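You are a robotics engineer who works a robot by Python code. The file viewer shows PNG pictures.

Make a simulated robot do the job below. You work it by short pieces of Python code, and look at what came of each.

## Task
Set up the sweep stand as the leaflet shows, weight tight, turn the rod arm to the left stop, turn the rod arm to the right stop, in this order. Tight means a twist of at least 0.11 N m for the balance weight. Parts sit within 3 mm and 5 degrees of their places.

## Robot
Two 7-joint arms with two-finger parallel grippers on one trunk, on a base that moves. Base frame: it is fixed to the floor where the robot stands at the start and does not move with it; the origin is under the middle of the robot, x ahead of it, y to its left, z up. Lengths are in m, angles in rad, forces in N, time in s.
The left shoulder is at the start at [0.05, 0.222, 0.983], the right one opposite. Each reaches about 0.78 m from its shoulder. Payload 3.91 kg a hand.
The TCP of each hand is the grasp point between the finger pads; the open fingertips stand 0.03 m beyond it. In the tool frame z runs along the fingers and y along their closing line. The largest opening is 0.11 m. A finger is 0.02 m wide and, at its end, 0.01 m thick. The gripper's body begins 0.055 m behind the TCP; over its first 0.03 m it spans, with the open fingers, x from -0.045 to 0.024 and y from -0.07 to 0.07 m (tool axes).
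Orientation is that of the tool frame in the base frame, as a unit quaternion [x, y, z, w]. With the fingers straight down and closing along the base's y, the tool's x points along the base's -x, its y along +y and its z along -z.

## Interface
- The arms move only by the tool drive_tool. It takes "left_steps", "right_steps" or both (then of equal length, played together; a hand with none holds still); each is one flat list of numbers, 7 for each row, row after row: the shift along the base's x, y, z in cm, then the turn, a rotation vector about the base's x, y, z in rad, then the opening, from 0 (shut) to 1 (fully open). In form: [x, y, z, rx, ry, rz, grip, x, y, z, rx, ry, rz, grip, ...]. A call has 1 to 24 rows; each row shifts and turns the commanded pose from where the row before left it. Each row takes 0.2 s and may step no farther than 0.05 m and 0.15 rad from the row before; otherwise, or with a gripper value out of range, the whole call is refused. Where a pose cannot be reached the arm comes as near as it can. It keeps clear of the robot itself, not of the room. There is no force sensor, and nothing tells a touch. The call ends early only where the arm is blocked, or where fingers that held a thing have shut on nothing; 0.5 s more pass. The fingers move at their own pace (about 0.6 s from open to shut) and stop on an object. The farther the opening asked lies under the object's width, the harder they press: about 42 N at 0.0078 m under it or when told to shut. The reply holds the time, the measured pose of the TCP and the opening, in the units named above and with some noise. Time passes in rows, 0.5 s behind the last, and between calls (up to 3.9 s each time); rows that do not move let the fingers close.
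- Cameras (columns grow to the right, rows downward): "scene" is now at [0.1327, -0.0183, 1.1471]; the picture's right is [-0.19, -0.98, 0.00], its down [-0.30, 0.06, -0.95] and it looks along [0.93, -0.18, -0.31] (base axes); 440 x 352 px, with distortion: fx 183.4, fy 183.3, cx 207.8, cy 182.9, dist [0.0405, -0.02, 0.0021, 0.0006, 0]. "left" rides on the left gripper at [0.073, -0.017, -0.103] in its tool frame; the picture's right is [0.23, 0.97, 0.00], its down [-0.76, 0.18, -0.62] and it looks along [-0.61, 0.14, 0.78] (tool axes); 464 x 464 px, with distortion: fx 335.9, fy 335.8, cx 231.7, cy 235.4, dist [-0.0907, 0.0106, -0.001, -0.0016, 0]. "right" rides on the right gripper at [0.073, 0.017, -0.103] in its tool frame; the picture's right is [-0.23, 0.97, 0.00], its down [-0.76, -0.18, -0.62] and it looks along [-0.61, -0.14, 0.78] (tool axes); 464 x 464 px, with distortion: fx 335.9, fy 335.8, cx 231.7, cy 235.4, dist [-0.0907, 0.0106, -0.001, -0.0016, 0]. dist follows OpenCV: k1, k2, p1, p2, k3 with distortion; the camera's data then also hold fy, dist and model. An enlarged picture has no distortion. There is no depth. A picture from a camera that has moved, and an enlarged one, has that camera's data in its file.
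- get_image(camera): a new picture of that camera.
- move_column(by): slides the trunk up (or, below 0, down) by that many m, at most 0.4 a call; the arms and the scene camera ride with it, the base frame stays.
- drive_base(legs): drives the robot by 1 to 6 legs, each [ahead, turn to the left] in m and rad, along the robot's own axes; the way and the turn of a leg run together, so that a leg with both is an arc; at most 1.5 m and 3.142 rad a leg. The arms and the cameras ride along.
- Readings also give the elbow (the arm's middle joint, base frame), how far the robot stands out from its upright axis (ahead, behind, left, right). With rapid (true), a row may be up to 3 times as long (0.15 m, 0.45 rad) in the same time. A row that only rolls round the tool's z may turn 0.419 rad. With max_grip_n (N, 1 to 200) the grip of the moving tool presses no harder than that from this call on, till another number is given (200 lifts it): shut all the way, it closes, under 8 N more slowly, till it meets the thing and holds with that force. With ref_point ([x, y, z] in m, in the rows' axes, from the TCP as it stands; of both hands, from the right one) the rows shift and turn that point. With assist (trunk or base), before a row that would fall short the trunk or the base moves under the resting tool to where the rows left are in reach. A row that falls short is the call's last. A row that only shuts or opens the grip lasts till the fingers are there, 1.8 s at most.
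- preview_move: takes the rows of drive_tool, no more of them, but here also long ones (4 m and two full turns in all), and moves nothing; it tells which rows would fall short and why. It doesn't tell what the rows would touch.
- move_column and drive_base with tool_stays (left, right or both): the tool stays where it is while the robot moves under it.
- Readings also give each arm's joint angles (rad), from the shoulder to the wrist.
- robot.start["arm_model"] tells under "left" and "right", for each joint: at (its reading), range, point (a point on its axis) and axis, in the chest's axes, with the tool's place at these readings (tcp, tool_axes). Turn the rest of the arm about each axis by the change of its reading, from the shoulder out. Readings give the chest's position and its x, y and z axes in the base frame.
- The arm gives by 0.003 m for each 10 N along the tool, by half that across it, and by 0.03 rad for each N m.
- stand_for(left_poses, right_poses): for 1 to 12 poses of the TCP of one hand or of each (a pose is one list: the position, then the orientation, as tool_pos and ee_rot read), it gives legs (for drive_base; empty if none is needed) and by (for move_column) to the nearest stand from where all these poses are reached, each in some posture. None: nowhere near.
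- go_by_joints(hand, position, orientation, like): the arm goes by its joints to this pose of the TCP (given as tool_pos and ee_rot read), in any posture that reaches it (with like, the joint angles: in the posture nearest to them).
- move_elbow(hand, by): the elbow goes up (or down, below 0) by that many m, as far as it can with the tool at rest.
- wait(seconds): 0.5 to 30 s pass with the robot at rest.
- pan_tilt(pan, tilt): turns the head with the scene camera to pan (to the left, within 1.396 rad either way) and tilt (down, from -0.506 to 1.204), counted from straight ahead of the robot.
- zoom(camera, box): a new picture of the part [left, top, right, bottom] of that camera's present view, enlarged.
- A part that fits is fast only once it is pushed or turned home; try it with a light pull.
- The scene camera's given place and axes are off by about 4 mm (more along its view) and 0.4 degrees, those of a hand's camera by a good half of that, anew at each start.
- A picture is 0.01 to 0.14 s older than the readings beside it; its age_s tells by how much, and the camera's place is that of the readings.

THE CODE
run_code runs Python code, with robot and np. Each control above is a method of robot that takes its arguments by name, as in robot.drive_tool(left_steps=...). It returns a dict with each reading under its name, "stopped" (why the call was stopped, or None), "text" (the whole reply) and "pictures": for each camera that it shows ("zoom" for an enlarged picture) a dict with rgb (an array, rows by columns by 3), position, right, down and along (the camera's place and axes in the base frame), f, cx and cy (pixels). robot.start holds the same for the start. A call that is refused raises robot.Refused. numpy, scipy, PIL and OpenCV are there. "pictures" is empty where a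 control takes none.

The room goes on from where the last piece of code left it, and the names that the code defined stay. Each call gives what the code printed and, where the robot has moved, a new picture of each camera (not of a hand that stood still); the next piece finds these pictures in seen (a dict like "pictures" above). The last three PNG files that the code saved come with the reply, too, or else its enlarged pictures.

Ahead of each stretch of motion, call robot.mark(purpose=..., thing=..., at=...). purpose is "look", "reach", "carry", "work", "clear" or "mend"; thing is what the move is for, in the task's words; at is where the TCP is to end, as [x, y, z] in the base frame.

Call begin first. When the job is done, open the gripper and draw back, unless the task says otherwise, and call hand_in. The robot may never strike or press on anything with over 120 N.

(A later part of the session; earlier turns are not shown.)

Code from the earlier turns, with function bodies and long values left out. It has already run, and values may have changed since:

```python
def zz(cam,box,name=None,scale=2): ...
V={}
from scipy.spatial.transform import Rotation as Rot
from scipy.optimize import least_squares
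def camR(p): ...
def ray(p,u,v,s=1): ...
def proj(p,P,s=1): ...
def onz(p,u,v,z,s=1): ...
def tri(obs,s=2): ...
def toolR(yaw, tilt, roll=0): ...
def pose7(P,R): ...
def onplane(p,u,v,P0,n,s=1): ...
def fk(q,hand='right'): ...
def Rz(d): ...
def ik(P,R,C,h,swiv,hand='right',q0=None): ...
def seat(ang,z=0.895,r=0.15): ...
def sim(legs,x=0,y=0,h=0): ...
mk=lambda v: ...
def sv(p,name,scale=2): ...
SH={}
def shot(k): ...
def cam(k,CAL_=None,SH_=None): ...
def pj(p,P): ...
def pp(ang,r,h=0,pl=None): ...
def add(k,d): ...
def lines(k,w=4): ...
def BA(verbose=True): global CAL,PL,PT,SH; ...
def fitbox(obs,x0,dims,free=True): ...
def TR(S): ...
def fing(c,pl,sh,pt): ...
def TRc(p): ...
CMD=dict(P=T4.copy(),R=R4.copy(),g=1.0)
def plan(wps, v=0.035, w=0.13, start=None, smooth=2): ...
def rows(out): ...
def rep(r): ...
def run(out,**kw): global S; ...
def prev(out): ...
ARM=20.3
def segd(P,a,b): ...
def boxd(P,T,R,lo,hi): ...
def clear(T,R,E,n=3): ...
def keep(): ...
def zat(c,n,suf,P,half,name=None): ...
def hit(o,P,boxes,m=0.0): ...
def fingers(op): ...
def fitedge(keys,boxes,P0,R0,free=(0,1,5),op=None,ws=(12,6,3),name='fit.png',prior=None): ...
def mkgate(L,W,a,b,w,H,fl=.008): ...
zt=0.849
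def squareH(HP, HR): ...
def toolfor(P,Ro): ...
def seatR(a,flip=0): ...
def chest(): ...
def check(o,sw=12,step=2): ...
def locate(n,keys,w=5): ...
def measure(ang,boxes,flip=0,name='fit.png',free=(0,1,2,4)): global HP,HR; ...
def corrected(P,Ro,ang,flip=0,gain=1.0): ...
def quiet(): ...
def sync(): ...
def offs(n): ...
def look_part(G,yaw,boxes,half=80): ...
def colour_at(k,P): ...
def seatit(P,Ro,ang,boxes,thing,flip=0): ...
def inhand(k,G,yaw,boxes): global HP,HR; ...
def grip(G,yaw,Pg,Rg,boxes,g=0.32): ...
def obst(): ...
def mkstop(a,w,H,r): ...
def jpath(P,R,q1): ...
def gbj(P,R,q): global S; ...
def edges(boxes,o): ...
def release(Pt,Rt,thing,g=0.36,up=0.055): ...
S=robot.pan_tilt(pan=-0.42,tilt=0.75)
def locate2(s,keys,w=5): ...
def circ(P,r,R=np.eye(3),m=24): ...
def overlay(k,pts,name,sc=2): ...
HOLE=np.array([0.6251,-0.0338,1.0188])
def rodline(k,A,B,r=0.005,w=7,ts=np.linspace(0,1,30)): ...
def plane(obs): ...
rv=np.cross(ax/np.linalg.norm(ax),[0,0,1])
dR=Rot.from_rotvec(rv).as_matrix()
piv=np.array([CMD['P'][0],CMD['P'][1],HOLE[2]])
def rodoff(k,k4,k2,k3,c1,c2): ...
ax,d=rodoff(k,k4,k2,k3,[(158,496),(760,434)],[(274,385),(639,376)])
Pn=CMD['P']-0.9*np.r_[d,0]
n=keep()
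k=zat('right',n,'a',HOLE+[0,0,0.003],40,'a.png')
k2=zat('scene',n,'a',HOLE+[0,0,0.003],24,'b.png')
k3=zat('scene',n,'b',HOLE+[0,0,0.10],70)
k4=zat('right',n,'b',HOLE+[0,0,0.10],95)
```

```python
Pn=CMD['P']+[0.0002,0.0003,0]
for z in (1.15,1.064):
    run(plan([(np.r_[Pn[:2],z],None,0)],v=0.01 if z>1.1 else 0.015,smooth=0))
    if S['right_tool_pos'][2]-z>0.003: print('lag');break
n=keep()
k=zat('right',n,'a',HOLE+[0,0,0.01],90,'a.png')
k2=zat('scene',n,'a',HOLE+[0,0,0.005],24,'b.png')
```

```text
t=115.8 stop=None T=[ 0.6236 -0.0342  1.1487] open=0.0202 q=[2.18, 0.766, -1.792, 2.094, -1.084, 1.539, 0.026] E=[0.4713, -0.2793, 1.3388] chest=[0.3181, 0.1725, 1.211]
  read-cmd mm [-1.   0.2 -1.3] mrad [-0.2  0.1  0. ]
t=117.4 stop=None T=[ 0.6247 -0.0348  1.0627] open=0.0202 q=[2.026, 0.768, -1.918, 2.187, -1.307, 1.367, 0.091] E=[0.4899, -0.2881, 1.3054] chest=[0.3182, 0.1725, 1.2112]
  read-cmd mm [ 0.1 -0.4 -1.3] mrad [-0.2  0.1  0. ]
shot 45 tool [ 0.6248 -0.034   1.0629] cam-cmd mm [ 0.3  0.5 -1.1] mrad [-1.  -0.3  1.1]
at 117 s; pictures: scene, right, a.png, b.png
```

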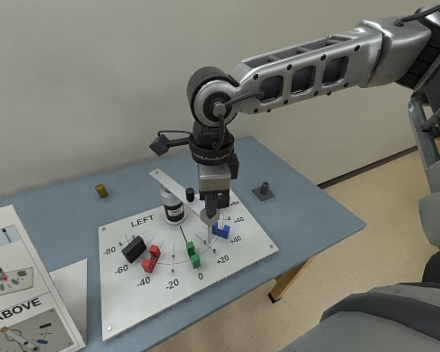

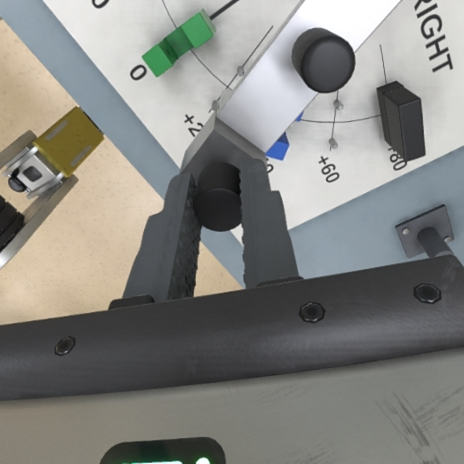

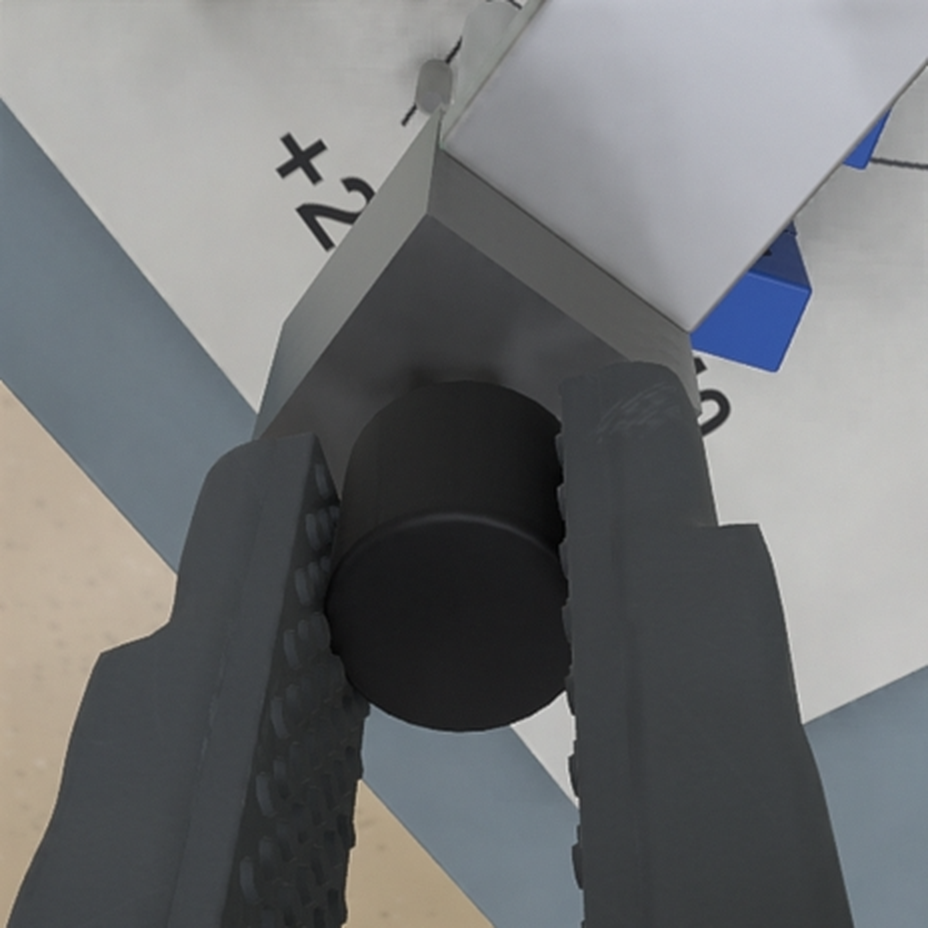

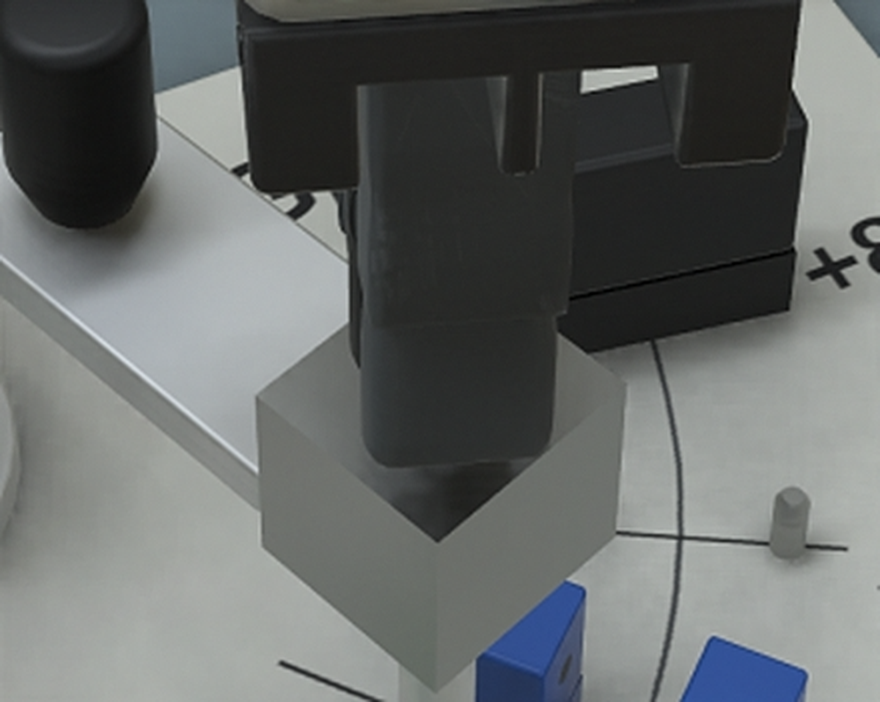

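```python
robot.mark(purpose='work',thing='rod',at=[0.6247,-0.034,1.053])
run(plan([(np.r_[Pn[:2],1.046],None,0)],v=0.003,smooth=0))
n=keep()
V['r%da'%n]=zz('right',[130,90,310,270],'a.png');k='r%da'%n
k2=zat('scene',n,'a',HOLE+[0,0,-0.04],38,'b.png')
```

```text
t=118.9 stop=None T=[ 0.6244 -0.0326  1.0519] open=0.0202 q=[2.0, 0.761, -1.932, 2.189, -1.34, 1.347, 0.103] E=[0.4934, -0.2873, 1.3007] chest=[0.3177, 0.1723, 1.2113]
  read-cmd mm [-0.2  1.8  5.9] mrad [-3.7 -1.9 -1.7]
shot 46 tool [ 0.6251 -0.0337  1.0513] cam-cmd mm [0.5 0.7 5.3] mrad [-4.3 -2.6 -3.7]
at 119 s; pictures: scene, right, a.png, b.png
```

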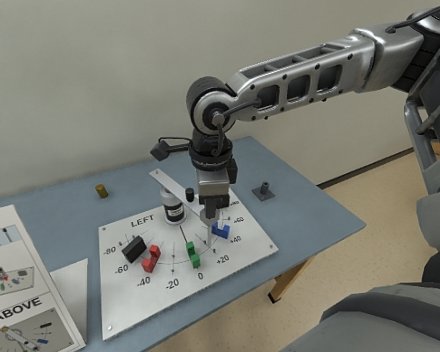

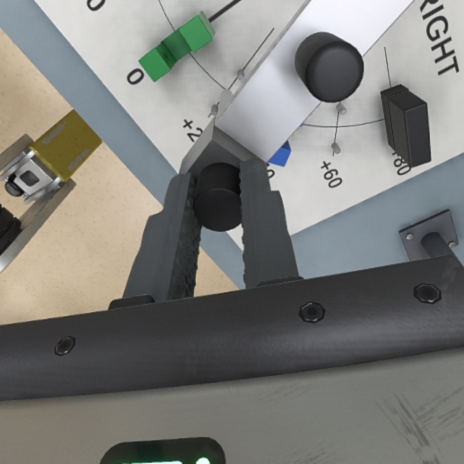

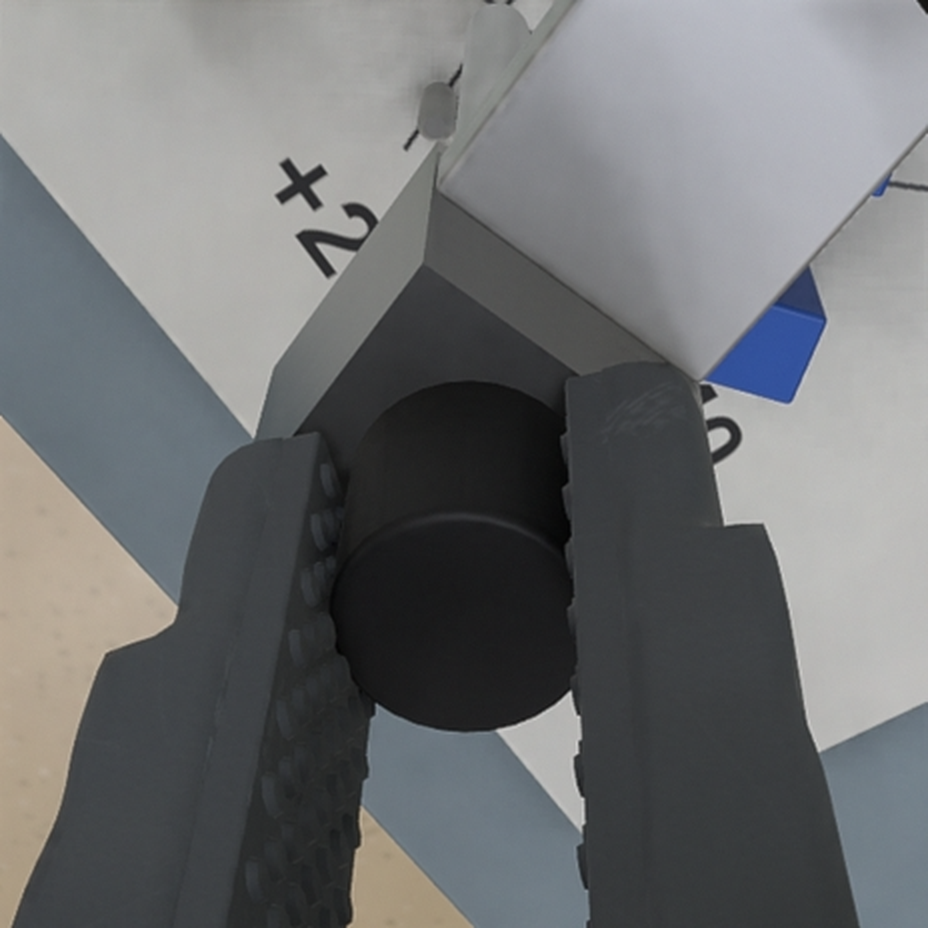

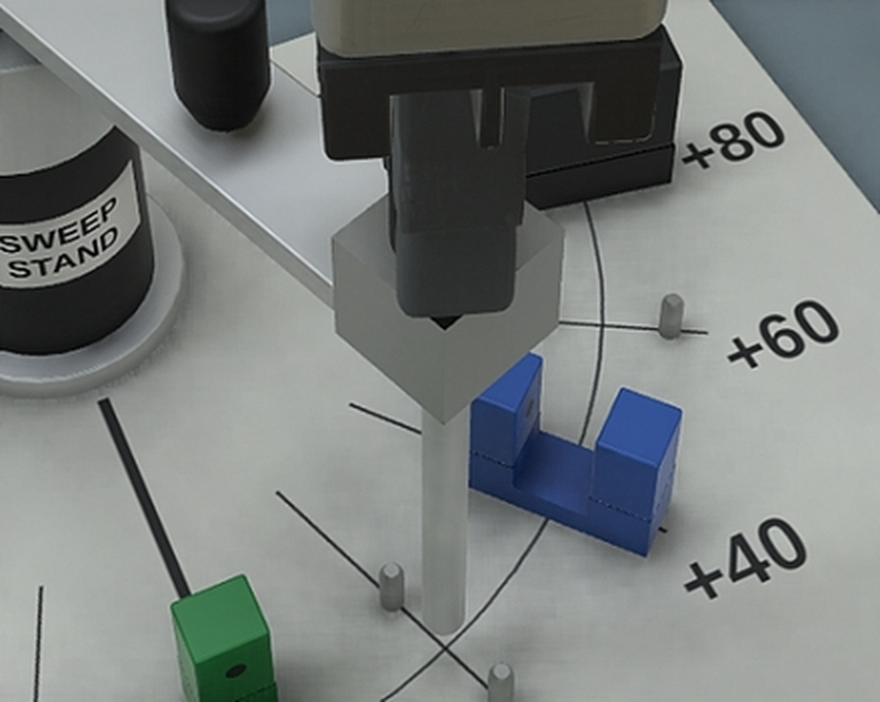

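```python
kp=k
run(plan([(np.r_[Pn[:2],1.0548],None,0)],v=0.003,smooth=0))
n=keep()
V['r%da'%n]=zz('right',[130,90,310,270],'a.png');k='r%da'%n
```

```text
t=119.7 stop=None T=[ 0.6245 -0.0329  1.0519] open=0.0202 q=[2.002, 0.763, -1.929, 2.192, -1.339, 1.351, 0.103] E=[0.4934, -0.2873, 1.3007] chest=[0.3185, 0.1737, 1.2098]
  read-cmd mm [-0.1  1.5 -2.9] mrad [-2.6 -3.6  0. ]
shot 47 tool [ 0.6252 -0.0341  1.0514] cam-cmd mm [ 0.7  0.3 -3.4] mrad [-3.9 -1.4 -1.1]
at 120 s; pictures: scene, a.png
```

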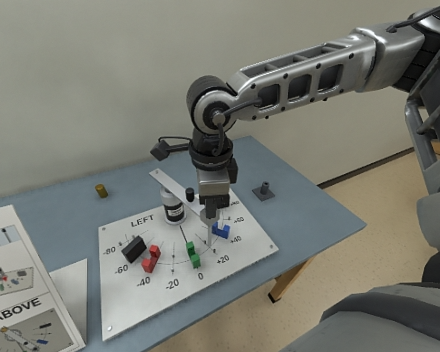

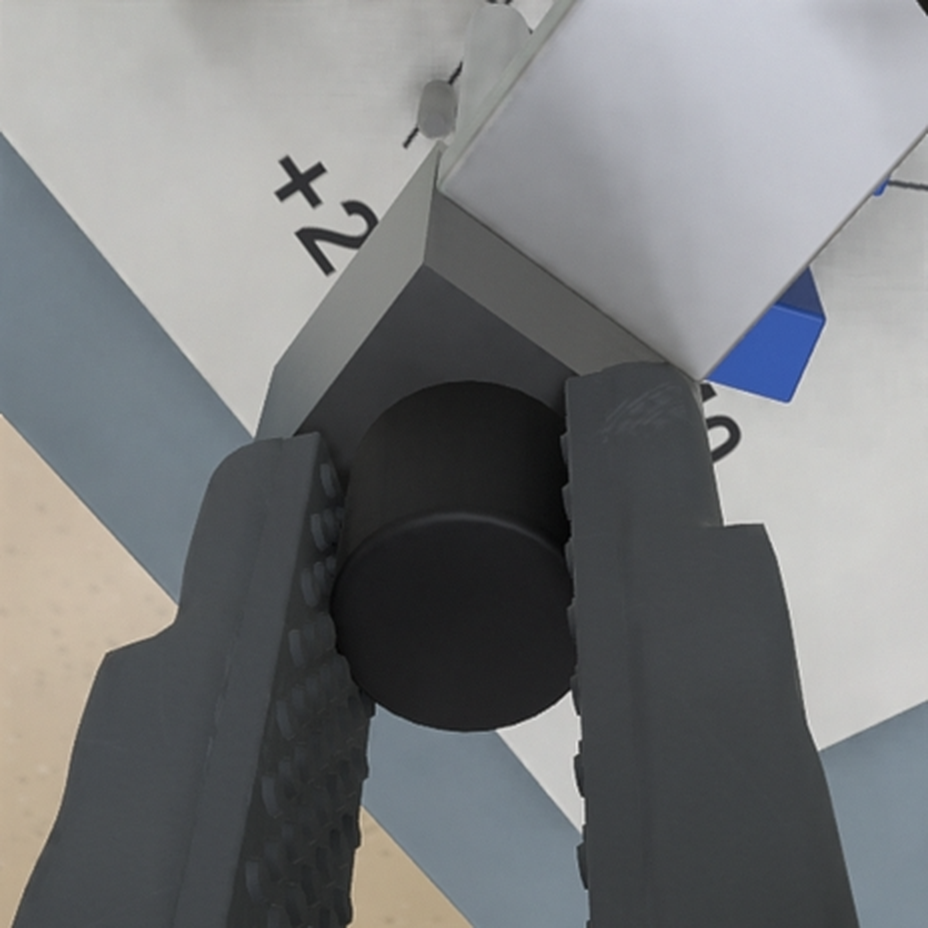

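```python
P0=np.r_[Pn[:2],1.052];Rt=CMD['R']
o=plan([(P0,Rt,0)],smooth=0)+[(P0,Rt,0.40)]
o+=plan([(P0+[0,0,0.04],Rt,0.42)],v=0.02,start=o[-1],smooth=0)[1:]
robot.mark(purpose='clear',thing='rod',at=[float(x) for x in o[-1][0]]);run(o)
WT=np.array([1.0101,0.1532,0.8925]);Pg=np.r_[WT[:2],0.891]
robot.mark(purpose='reach',thing='balance weight',at=[float(x) for x in Pg])
_ob2=obst
def obst():
    o=_ob2();o['head']=(pp(ARM,0.15,0.168)[None],0.016);return o
o=plan([([0.66,-0.02,1.11],toolR(78,0),0.44),([0.84,0.07,1.10],toolR(160,0),0.46)],v=0.03,w=0.145,smooth=1)
check(o,step=4);prev(o)
run(o)
S=robot.drive_base(legs=[[0,float(np.radians(44.5))]],tool_stays='right');rep(S);sync();print(chest())
Rg=toolR(180,0)
o=plan([([0.94,0.12,1.04],toolR(173,0),0.46),(Pg+[-0.008,-0.004,0.075],Rg,0.46),(Pg+[0,0,0.05],Rg,0.46)],v=0.042,smooth=1)
check(o,step=2);prev(o)
```

```text
t=121.3 stop=None T=[ 0.6238 -0.0341  1.0914] open=0.047 q=[2.094, 0.773, -1.885, 2.171, -1.222, 1.419, 0.068] E=[0.4812, -0.2853, 1.3195] chest=[0.3182, 0.1737, 1.2093]
  read-cmd mm [-0.8  0.3 -0.6] mrad [-2.6 -3.6  1.8]
0 [ 0.6246 -0.0344  1.092 ] [ 2.    0.79 -1.78  2.16 -1.26  1.49  0.08] 0.0 0.311 [(0.017, 'head', 'fing'), (0.033, 'block', 'fing')]
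4 [ 0.678 -0.011  1.109] [ 1.96  0.62 -1.72  1.92 -1.25  1.54 -0.43] 0.0 0.368 [(0.038, 'head', 'fing'), (0.04, 'knob', 'fing')]
8 [0.75  0.025 1.105] [ 1.88  0.39 -1.7   1.57 -1.29  1.56 -1.11] 0.0 0.442 [(0.048, 'knob', 'fing'), (0.062, 'bar', 'fing')]
12 [0.822 0.061 1.101] [ 1.82  0.13 -1.7   1.12 -1.31  1.59 -1.87] 0.0 0.518 [(0.06, 'bar', 'fing'), (0.114, 'knob', 'fing')]
13 [0.84 0.07 1.1 ] [ 1.8   0.04 -1.7   0.97 -1.32  1.61 -2.08] 0.0 0.537 [(0.06, 'bar', 'fing'), (0.135, 'knob', 'fing')]
13 rows: every row is in reach
t=124.4 stop=None T=[0.8382 0.071  1.0971] open=0.0506 q=[1.792, 0.049, -1.691, 0.983, -1.325, 1.604, -2.063] E=[0.6123, -0.1039, 1.2742] chest=[0.3182, 0.1739, 1.2097]
  read-cmd mm [-1.8  1.  -2.9] mrad [ 0.   0.  -2.6]
t=131.5 stop=None T=[0.8408 0.0801 1.0979] open=0.0506 q=[1.991, 1.351, -1.785, 1.923, -1.421, 1.723, -1.642] E=[0.7108, -0.1725, 1.2424] chest=[0.3182, 0.1737, 1.2101]
  read-cmd mm [ 0.8 10.1 -2.1] mrad [-0.7 -3.9 21.7]
(array([0.3182, 0.1737, 1.2101]), np.float64(34.373376372072435))
0 [0.8405 0.0805 1.0977] [ 2.62  1.23 -2.54  1.92 -1.28  1.52 -1.69] 0.0 0.368 [(0.062, 'bar', 'fing'), (0.129, 'leaf', 'body')]
2 [0.9068 0.1068 1.0592] [ 2.1   1.14 -2.14  1.62 -1.36  1.48 -1.94] 0.0 0.433 [(0.073, 'bar', 'fing'), (0.111, 'bar', 'body')]
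4 [0.9607 0.1297 1.0153] [ 1.79  0.99 -1.93  1.31 -1.41  1.43 -2.17] 0.0 0.489 [(0.115, 'bar', 'body'), (0.123, 'bar', 'fing')]
6 [0.9989 0.1478 0.9659] [ 1.58  0.83 -1.81  1.   -1.44  1.38 -2.39] 0.0 0.533 [(0.125, 'knob', 'elbow'), (0.13, 'bar', 'elbow')]
7 [1.0101 0.1532 0.941 ] [ 1.51  0.77 -1.78  0.87 -1.44  1.35 -2.45] 0.0 0.548 [(0.112, 'bar', 'elbow'), (0.112, 'knob', 'elbow')]
7 rows: every row is in reach
at 132 s; pictures: scene, right, left
```

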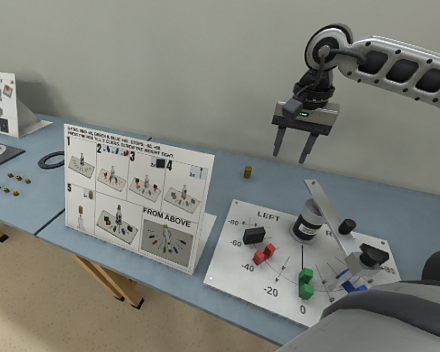

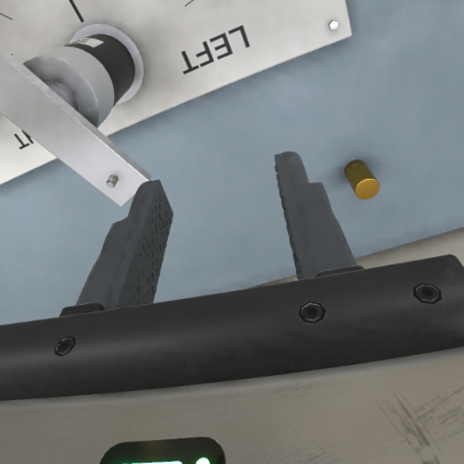

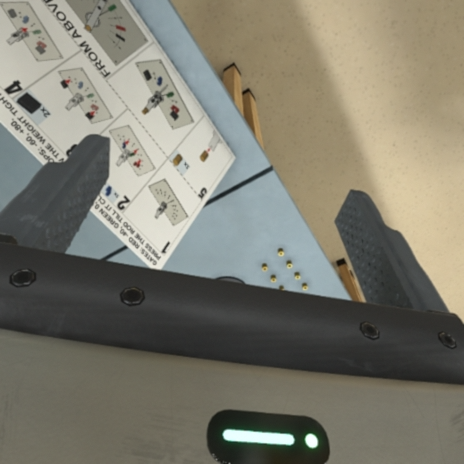

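```python
n=keep();STUD=np.array([0.829,0.0017,1.0023])
ks=zat('right',n,'a',STUD,40,'a.png');ks2=zat('scene',n,'a',STUD,30,'b.png')
run(o);n=keep()
k=zat('right',n,'a',WT-[0,0,0.02],80)
overlay(k,[circ(WT,.013),circ(np.r_[WT[:2],zt],.013)],'c.png')
```

```text
shot 48 tool [0.8402 0.0809 1.0974] cam-cmd mm [-0.3  0.4 -0.2] mrad [ 0.  -1.  -0.6]
t=133.6 stop=None T=[1.0091 0.1541 0.9391] open=0.0506 q=[1.525, 0.756, -1.831, 0.864, -1.405, 1.332, -2.449] E=[0.784, -0.0101, 1.1964] chest=[0.3185, 0.1725, 1.2097]
  read-cmd mm [-1.   0.9 -1.9] mrad [-4.  2.  0.]
shot 49 tool [1.0097 0.1527 0.9396] cam-cmd mm [-0.4 -0.5 -1.4] mrad [-2.9  2.2 -0.6]
at 134 s; pictures: scene, right, a.png, b.png, c.png
```

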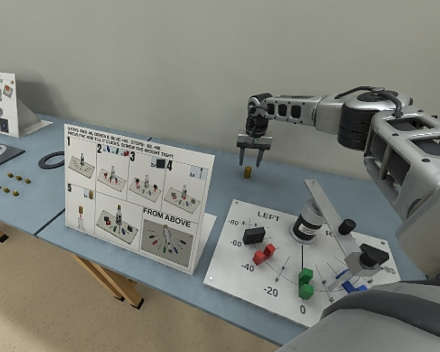

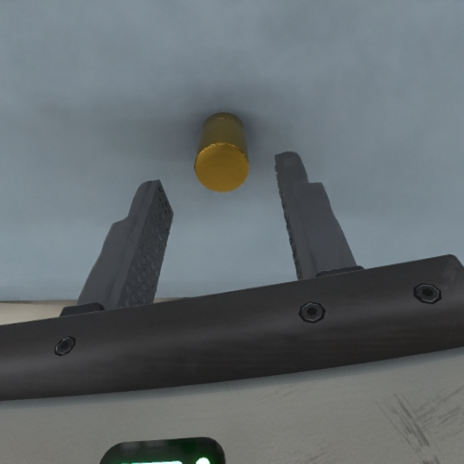

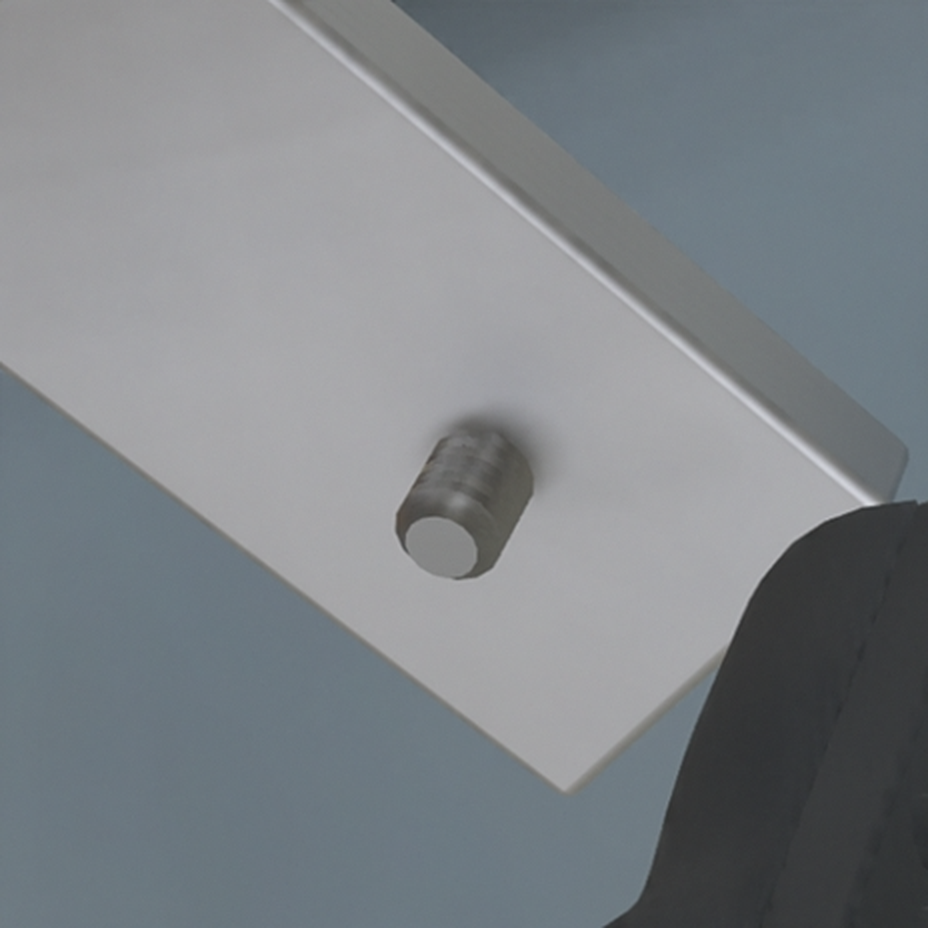

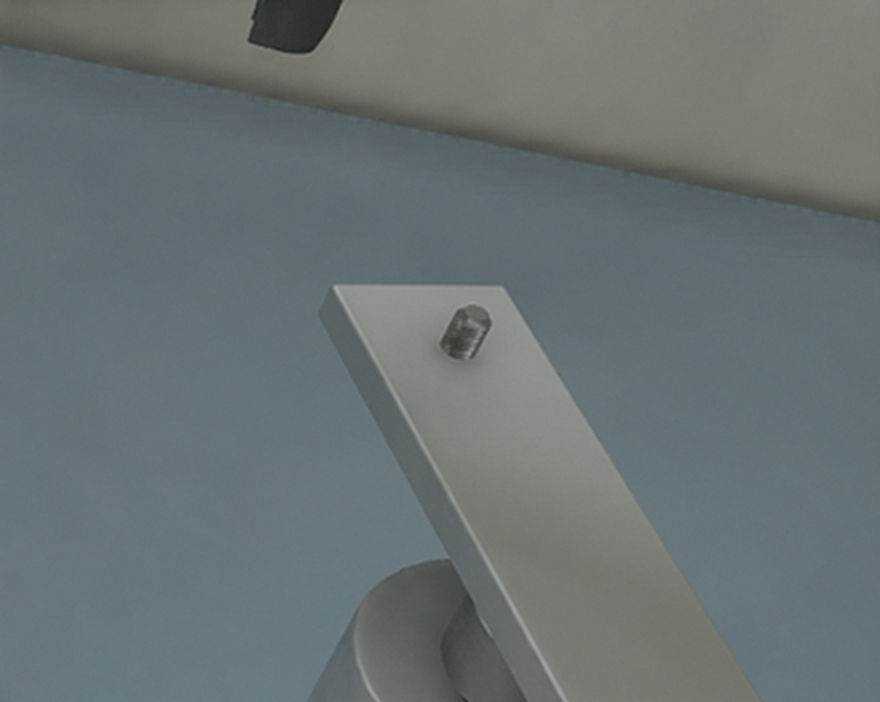

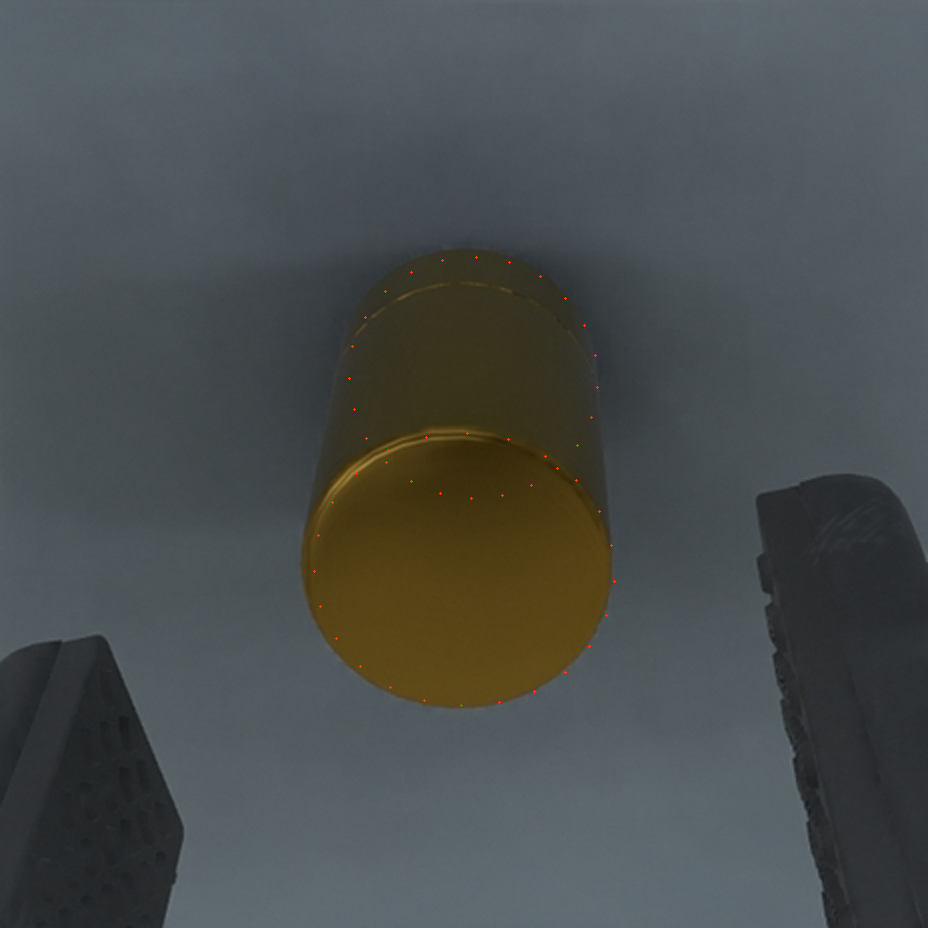

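```python
locate2('r48',['r48']);locate2('s48',['s48'])
print('stud top',tri([(cam(ks),441,547),(cam(ks2),476,314),(cam('r4b'),317,280),(cam('s2f'),278,114)]),onz(cam(ks),441,547,1.0113,2),onz(cam(ks2),476,314,1.0113,2))
print('stud base',onz(cam(ks),484,476,1.0023,2),'dia',np.linalg.norm(onz(cam(ks),401,505,1.009,2)-onz(cam(ks),495,563,1.009,2)),np.linalg.norm(onz(cam(ks),405,540,1.0113,2)-onz(cam(ks),477,555,1.0113,2)))
T,R=TRc(V[k]);Q=onz(cam(k),456,568,0.892,2);print(Q,Q-T)
Pg=CMD['P']+(Q-T);Pg[2]=0.892;Rg=Rot.from_rotvec([0.002,-0.0013,0]).as_matrix()@toolR(180,0)
o=plan([(Pg+[0,0,0.008],Rg,0.42),(Pg,Rg,0.4)],v=0.021,smooth=0)+[(Pg,Rg,0.4),(Pg,Rg,0.0)]
run(o);n=keep()
V['r%da'%n]=zz('right',[120,100,320,300]);k='r%da'%n;T,R=TRc(V[k]);WB=((T+TR(S)[0])/2)[2]-zt;print('bottom below tcp',WB)
overlay(k,[circ(T+R@[0,0,WB-0.0435],.0135,R),circ(T+R@[0,0,WB],.0135,R)],'c.png')
```

```text
locate r48 [0] [0. 0. 0. 0. 0. 0.]
locate s48 [66] [ 0.3  0.7  0.3 -2.4  0.1 -0.7]
stud top (array([0.8288, 0.0016, 1.0112]), [np.float64(0.4), np.float64(1.1), np.float64(0.6), np.float64(0.5)]) [0.8289 0.0021 1.0113] [0.8272 0.0015 1.0113]
stud base [0.8292 0.0018 1.0023] dia 0.005975403077006854 0.0040291626607586945
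[1.0095 0.1526 0.892 ] [-0.0002 -0.     -0.0476]
t=135.3 stop=None T=[1.0099 0.1545 0.8909] open=0.0263 q=[1.415, 0.703, -1.817, 0.763, -1.393, 1.246, -2.499] E=[0.7799, 0.0038, 1.1682] chest=[0.3186, 0.1725, 1.2097]
  read-cmd mm [ 0.   1.3 -1.1] mrad [2.  5.3 0. ]
shot 50 tool [1.0102 0.1541 0.8906] cam-cmd mm [ 0.3  0.9 -1.4] mrad [ 3.2  3.9 -0.6]
bottom below tcp 0.041762385610730535
at 135 s; pictures: scene, right, c.png
```

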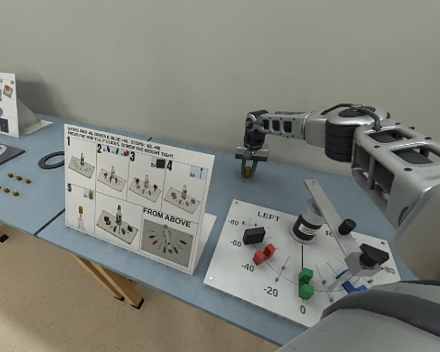

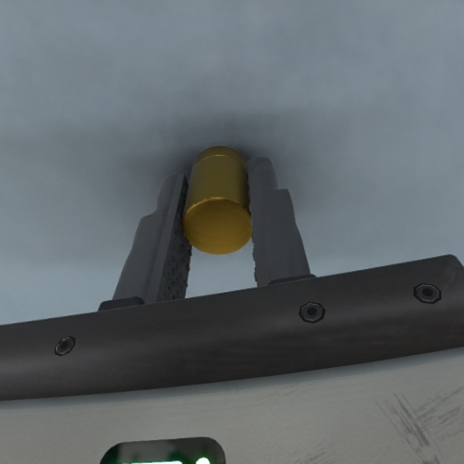

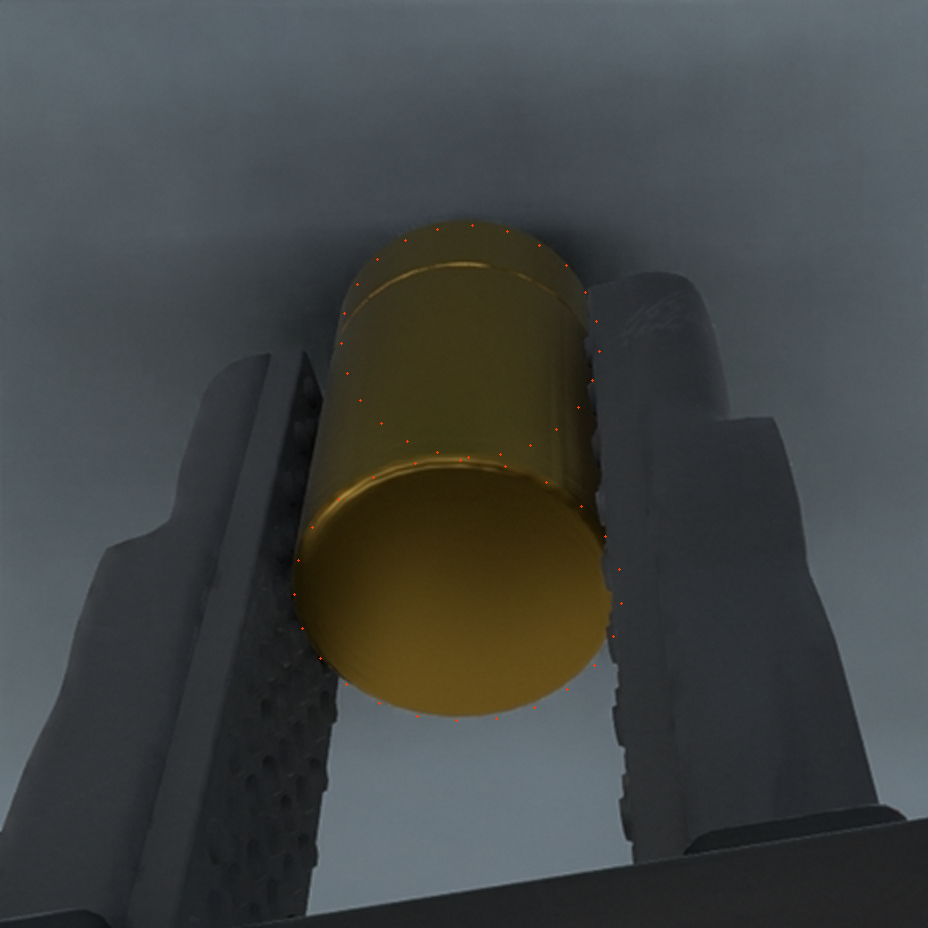

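```python
STUD=np.array([0.8289,0.0018,1.0023]);Pt=STUD+[0,0,WB]
robot.mark(purpose='carry',thing='balance weight',at=[float(x) for x in Pt])
o=plan([(CMD['P']+[-0.003,0,0.03],None,0),([0.93,0.16,1.03],toolR(200,0),0),([0.868,0.165,1.085],toolR(215,0),0)],v=0.04,smooth=1)
check(o,step=2);prev(o)
run(o)
S=robot.drive_base(legs=[[0,float(np.radians(-18))]]);rep(S);sync();print(chest())
Rt=toolR(197,0)
o=plan([(Pt+[0,0,0.026],Rt,0),(Pt+[0,0,0.018],Rt,0)],v=0.012,smooth=0);check(o,step=5)
run(o);n=keep()
k=zat('right',n,'a',STUD+[0,0,0.01],95)
k2=zat('scene',n,'a',STUD+[0,0,0.012],24,'b.png')
overlay(k,[circ(STUD,.003),circ(STUD+[0,0,.009],.002)],'a.png')
```

```text
0 [1.0099 0.1532 0.892 ] [ 1.39  0.72 -1.73  0.78 -1.47  1.27 -2.48] 0.0 0.556 [(0.084, 'bar', 'elbow'), (0.088, 'bar', 'fore')]
2 [0.9877 0.1549 0.949 ] [ 1.55  0.84 -1.8   1.06 -1.46  1.35 -2.42] 0.0 0.525 [(0.119, 'knob', 'elbow'), (0.123, 'bar', 'elbow')]
4 [0.9492 0.1583 1.003 ] [ 1.74  0.94 -1.9   1.33 -1.43  1.41 -2.44] 0.0 0.485 [(0.113, 'leaf', 'cam'), (0.13, 'bar', 'body')]
6 [0.9093 0.1617 1.0483] [ 1.92  0.99 -1.98  1.54 -1.38  1.47 -2.48] 0.0 0.449 [(0.092, 'leaf', 'body'), (0.111, 'leaf', 'cam')]
8 [0.868 0.165 1.085] [ 2.09  1.02 -2.04  1.71 -1.32  1.52 -2.54] 0.0 0.415 [(0.065, 'leaf', 'body'), (0.091, 'leaf', 'fing')]
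8 rows: every row is in reach
t=137.4 stop=None T=[0.8674 0.1636 1.0857] open=0.0263 q=[1.88, 1.065, -1.761, 1.717, -1.415, 1.627, -2.513] E=[0.7547, -0.1013, 1.2571] chest=[0.3194, 0.1733, 1.2103]
  read-cmd mm [-0.6 -1.4  0.7] mrad [ 0.6 -1.9  2.9]
t=138.9 stop=None T=[ 0.836  -0.0063  1.0848] open=0.0263 q=[1.878, 1.063, -1.761, 1.714, -1.415, 1.625, -2.513] E=[0.648, -0.2222, 1.2575] chest=[0.3193, 0.1738, 1.2103]
  read-cmd mm [ -32.  -171.3   -0.2] mrad [  -1.9   -0.6 -317.7]
(array([0.3193, 0.1738, 1.2103]), np.float64(16.182284054626937))
0 [ 0.837  -0.0061  1.0853] [ 2.09  1.03 -2.05  1.72 -1.32  1.51 -2.54] 0.0 0.413 [(0.041, 'bar', 'fing'), (0.126, 'bar', 'body')]
3 [0.8289 0.0018 1.0621] [ 2.03  1.04 -2.03  1.77 -1.36  1.47 -2.49] 0.0 0.403 [(0.018, 'bar', 'fing'), (0.103, 'bar', 'body')]
t=140.0 stop=None T=[0.828  0.0011 1.0615] open=0.0263 q=[1.833, 1.07, -1.773, 1.77, -1.445, 1.573, -2.466] E=[0.6469, -0.2236, 1.2482] chest=[0.3194, 0.1733, 1.2103]
  read-cmd mm [-0.9 -0.7 -0.6] mrad [ 0.   0.  -3.6]
shot 51 tool [0.8277 0.0013 1.062 ] cam-cmd mm [-1.2 -0.5 -0. ] mrad [ 0.6 -4.4 -2.9]
at 140 s; pictures: scene, right, left, b.png, a.png
```

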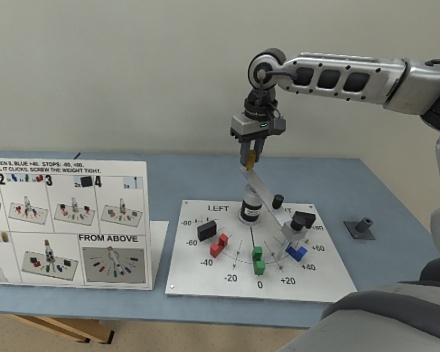

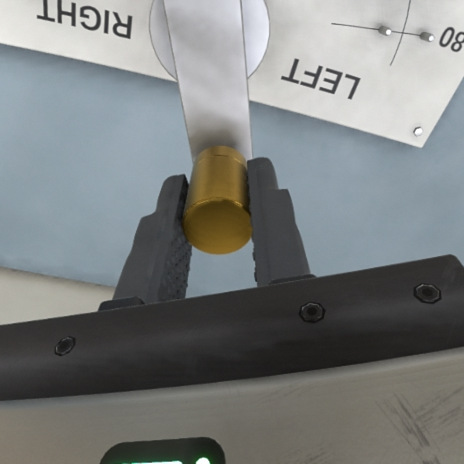

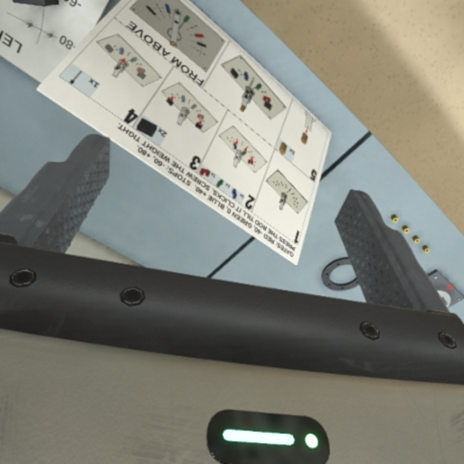

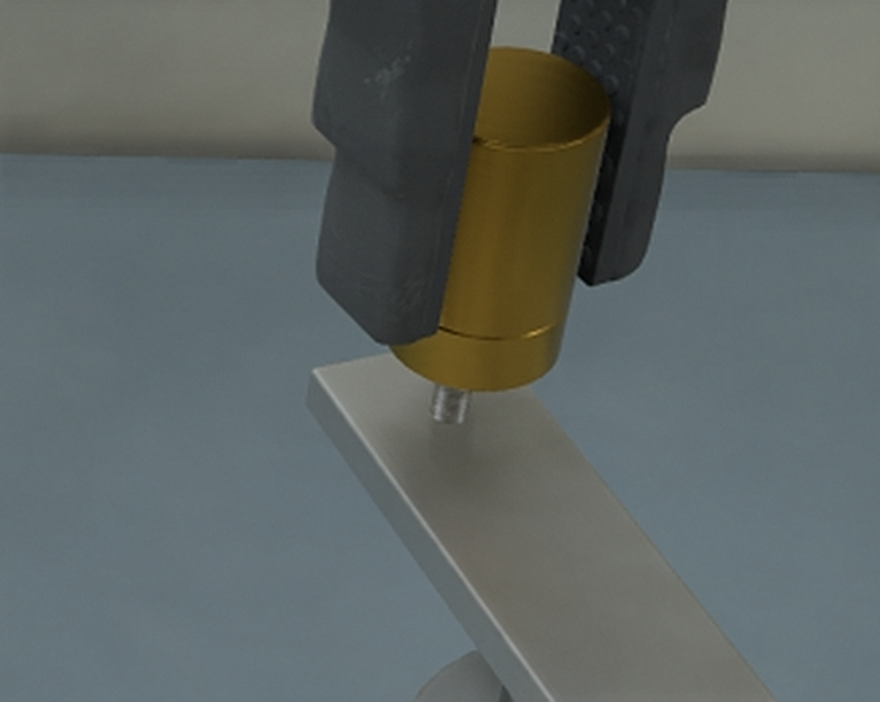

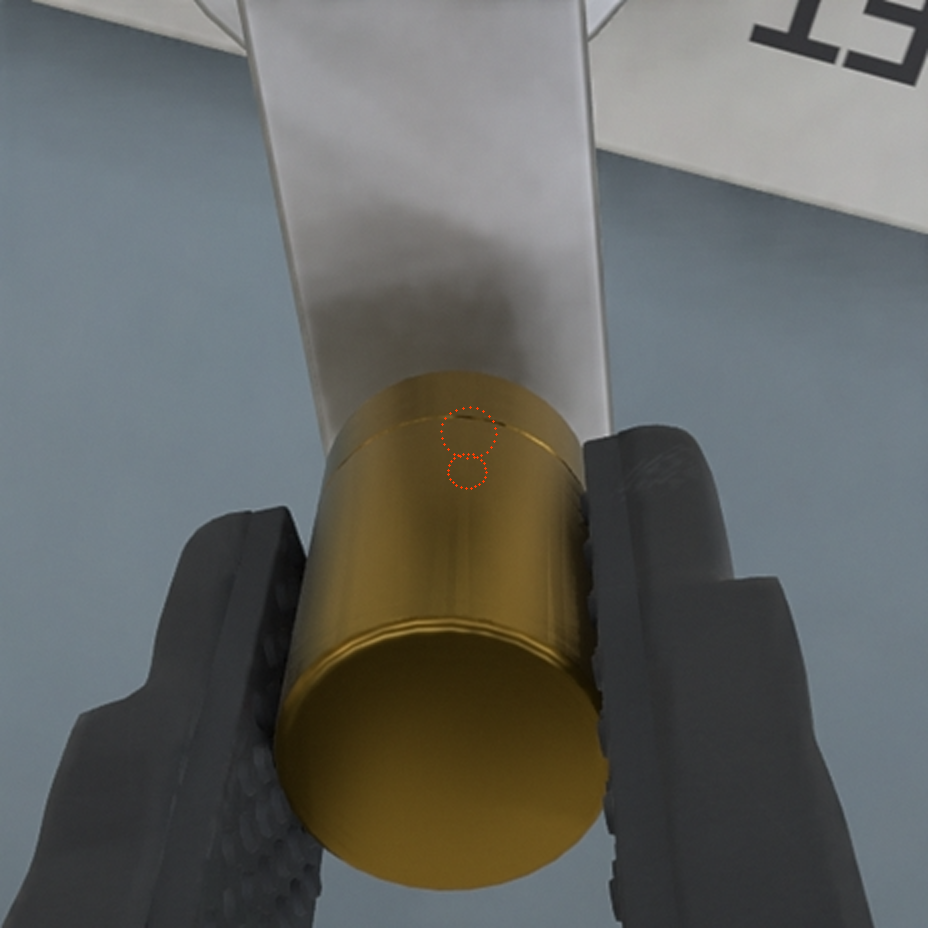

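```python
V['r%db'%n]=zz('right',[300,0,464,164],'a.png');V['r%dc'%n]=zz('right',[130,0,290,160],'b.png')
k3=zat('scene',n,'b',pp(0,.1),70);locate2('s%d'%n,[k3]);locate2('r%d'%n,['r%db'%n],w=8)
def fitcirc(pts,r=None):
    pts=np.array(pts)[:,:2]
    s=least_squares(lambda x:np.linalg.norm(pts-x[:2],axis=1)-(r or x[2]),np.r_[pts.mean(0),0.02]);return s.x,np.round(s.fun*1000,2)
p=cam(k2);sb=onz(p,449,412,1.0023,2);zb=1.0617-WB
pts=[onz(p,u,v,zb,2) for u,v in [(392,348),(420,375),(480,391),(525,384),(553,364)]]
s=least_squares(lambda x:np.linalg.norm(np.array(pts)[:,:2]-x,axis=1)-0.0134,STUD[:2]);print('scene: stud',sb,'weight',s.x,np.round(s.fun*1000,2),'off',(s.x-sb[:2])*1000)
p=cam(k);e=[onz(p,u,v,1.0018,2) for u,v in [(240,0),(326,445),(586,0),(611,430)]];print(e)
m0=(e[0]+e[2])/2;m1=(e[1]+e[3])/2;print('mid',m0,m1)
pts=[onz(p,u,v,zb,2) for u,v in [(335,440),(380,391),(456,371),(530,391),(577,440)]]
s=least_squares(lambda x:np.linalg.norm(np.array(pts)[:,:2]-x,axis=1)-0.0134,STUD[:2]);print('hand: weight',s.x,np.round(s.fun*1000,2),'off',(s.x-STUD[:2])*1000)
u=(m1-m0)[:2];u/=np.linalg.norm(u);print('lateral off',1000*(u[0]*(s.x-m1[:2])[1]-u[1]*(s.x-m1[:2])[0]),u)
```

```text
locate s51 [126] [-0.1 -0.3  0.8 -1.2  0.3 -0.5]
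locate r51 [25] [-0.2 -0.4 -0.1  0.4 -0.1 -0.5]
scene: stud [0.8297 0.0012 1.0023] weight [0.8265 0.0013] [-0.29  0.12  0.15 -0.09 -0.17] off [-3.2083  0.0326]
[array([ 0.7867, -0.0218,  1.0018]), array([ 0.8311, -0.0141,  1.0018]), array([0.7845, 0.0102, 1.0018]), array([0.8272, 0.0171, 1.0018])]
mid [ 0.7856 -0.0058  1.0018] [0.8292 0.0015 1.0018]
hand: weight [0.8269 0.0007] [-0.03  0.03 -0.03  0.03 -0.03] off [-1.9882 -1.1241]
lateral off -0.4609032933824843 [0.9861 0.1661]
at 140 s; pictures: a.png, b.png
```

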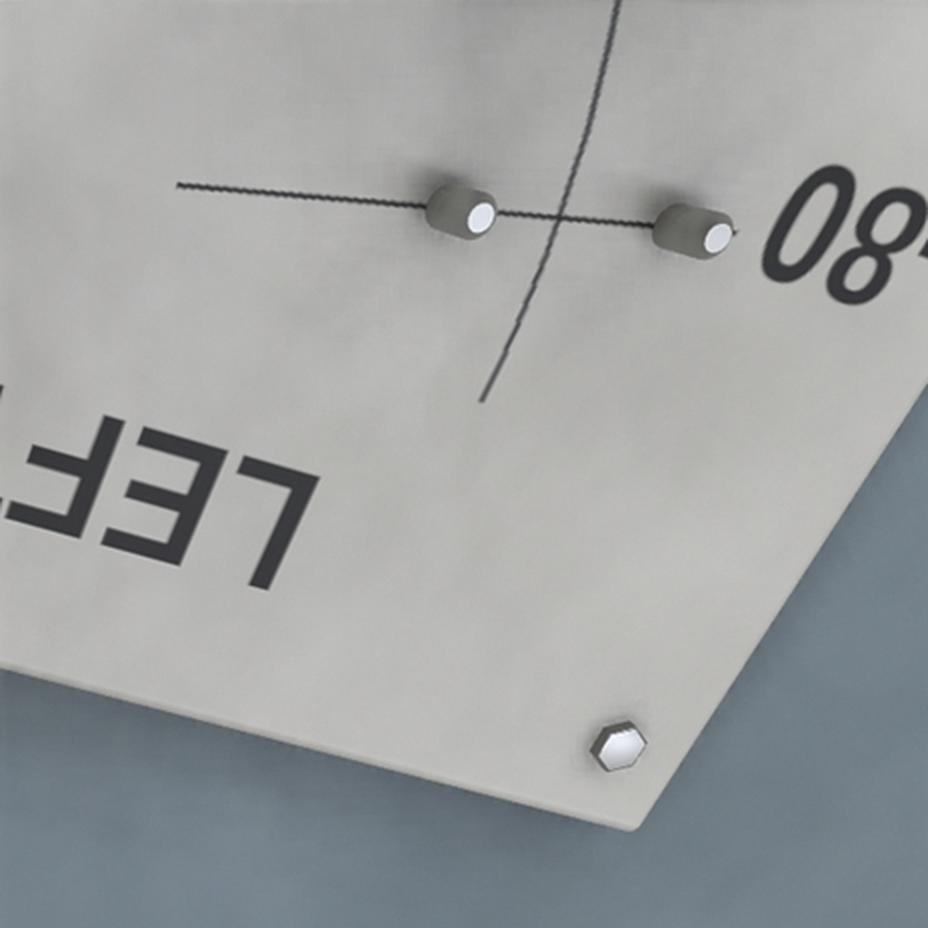

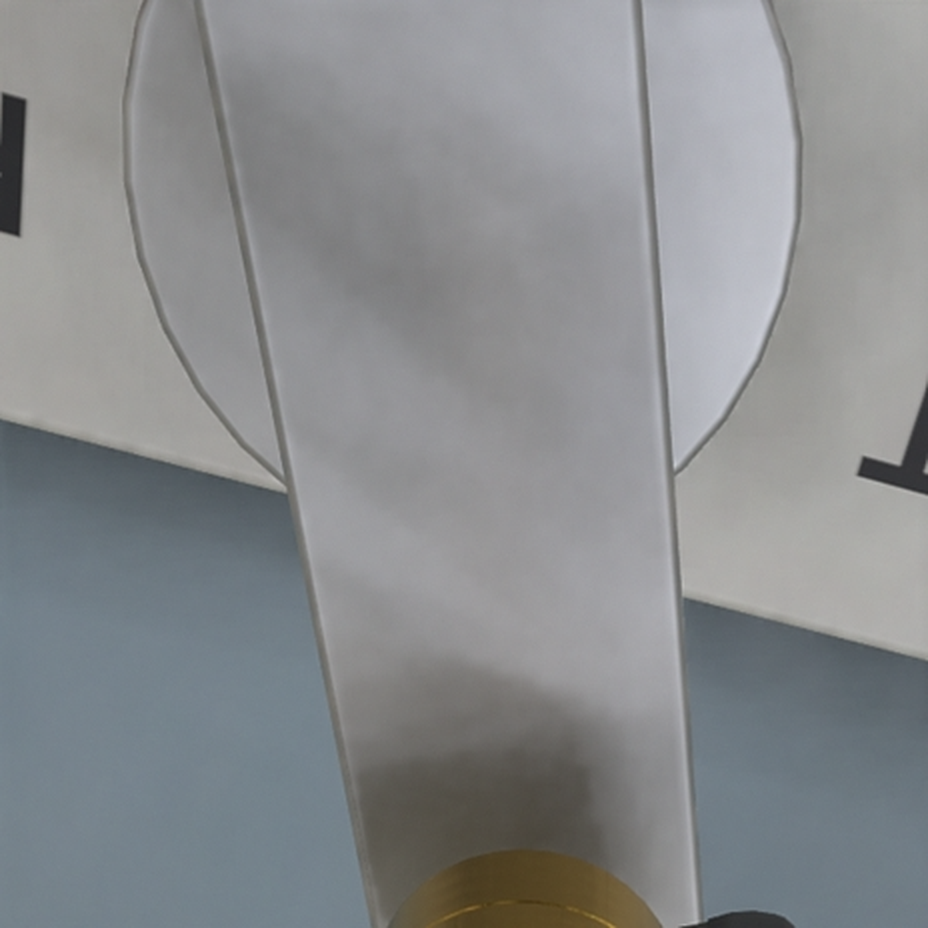

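```python
Pn=CMD['P']+[0.0017,0.0007,0]
run(plan([(np.r_[Pn[:2],1.056],None,0),(np.r_[Pn[:2],1.048],None,0,0.003)],smooth=0))
def wlook():
    n=keep();k2='s%da'%n;V[k2]=zz('scene',[222,148,274,190],'b.png');k='r%da'%n;V[k]=zz('right',[120,80,320,280],'a.png');return k,k2
k,k2=wlook()
```

```text
t=141.2 stop=None T=[0.8291 0.002  1.0478] open=0.0263 q=[1.803, 1.059, -1.782, 1.758, -1.457, 1.548, -2.471] E=[0.6484, -0.2253, 1.2439] chest=[0.3179, 0.1737, 1.2099]
  read-cmd mm [-1.5 -0.5 -0.2] mrad [-2.9  5.6 -3.6]
shot 52 tool [0.8303 0.0017 1.0489] cam-cmd mm [-0.3 -0.8  0.9] mrad [-1.8  3.9 -2.6]
at 141 s; pictures: scene, right, b.png, a.png
```

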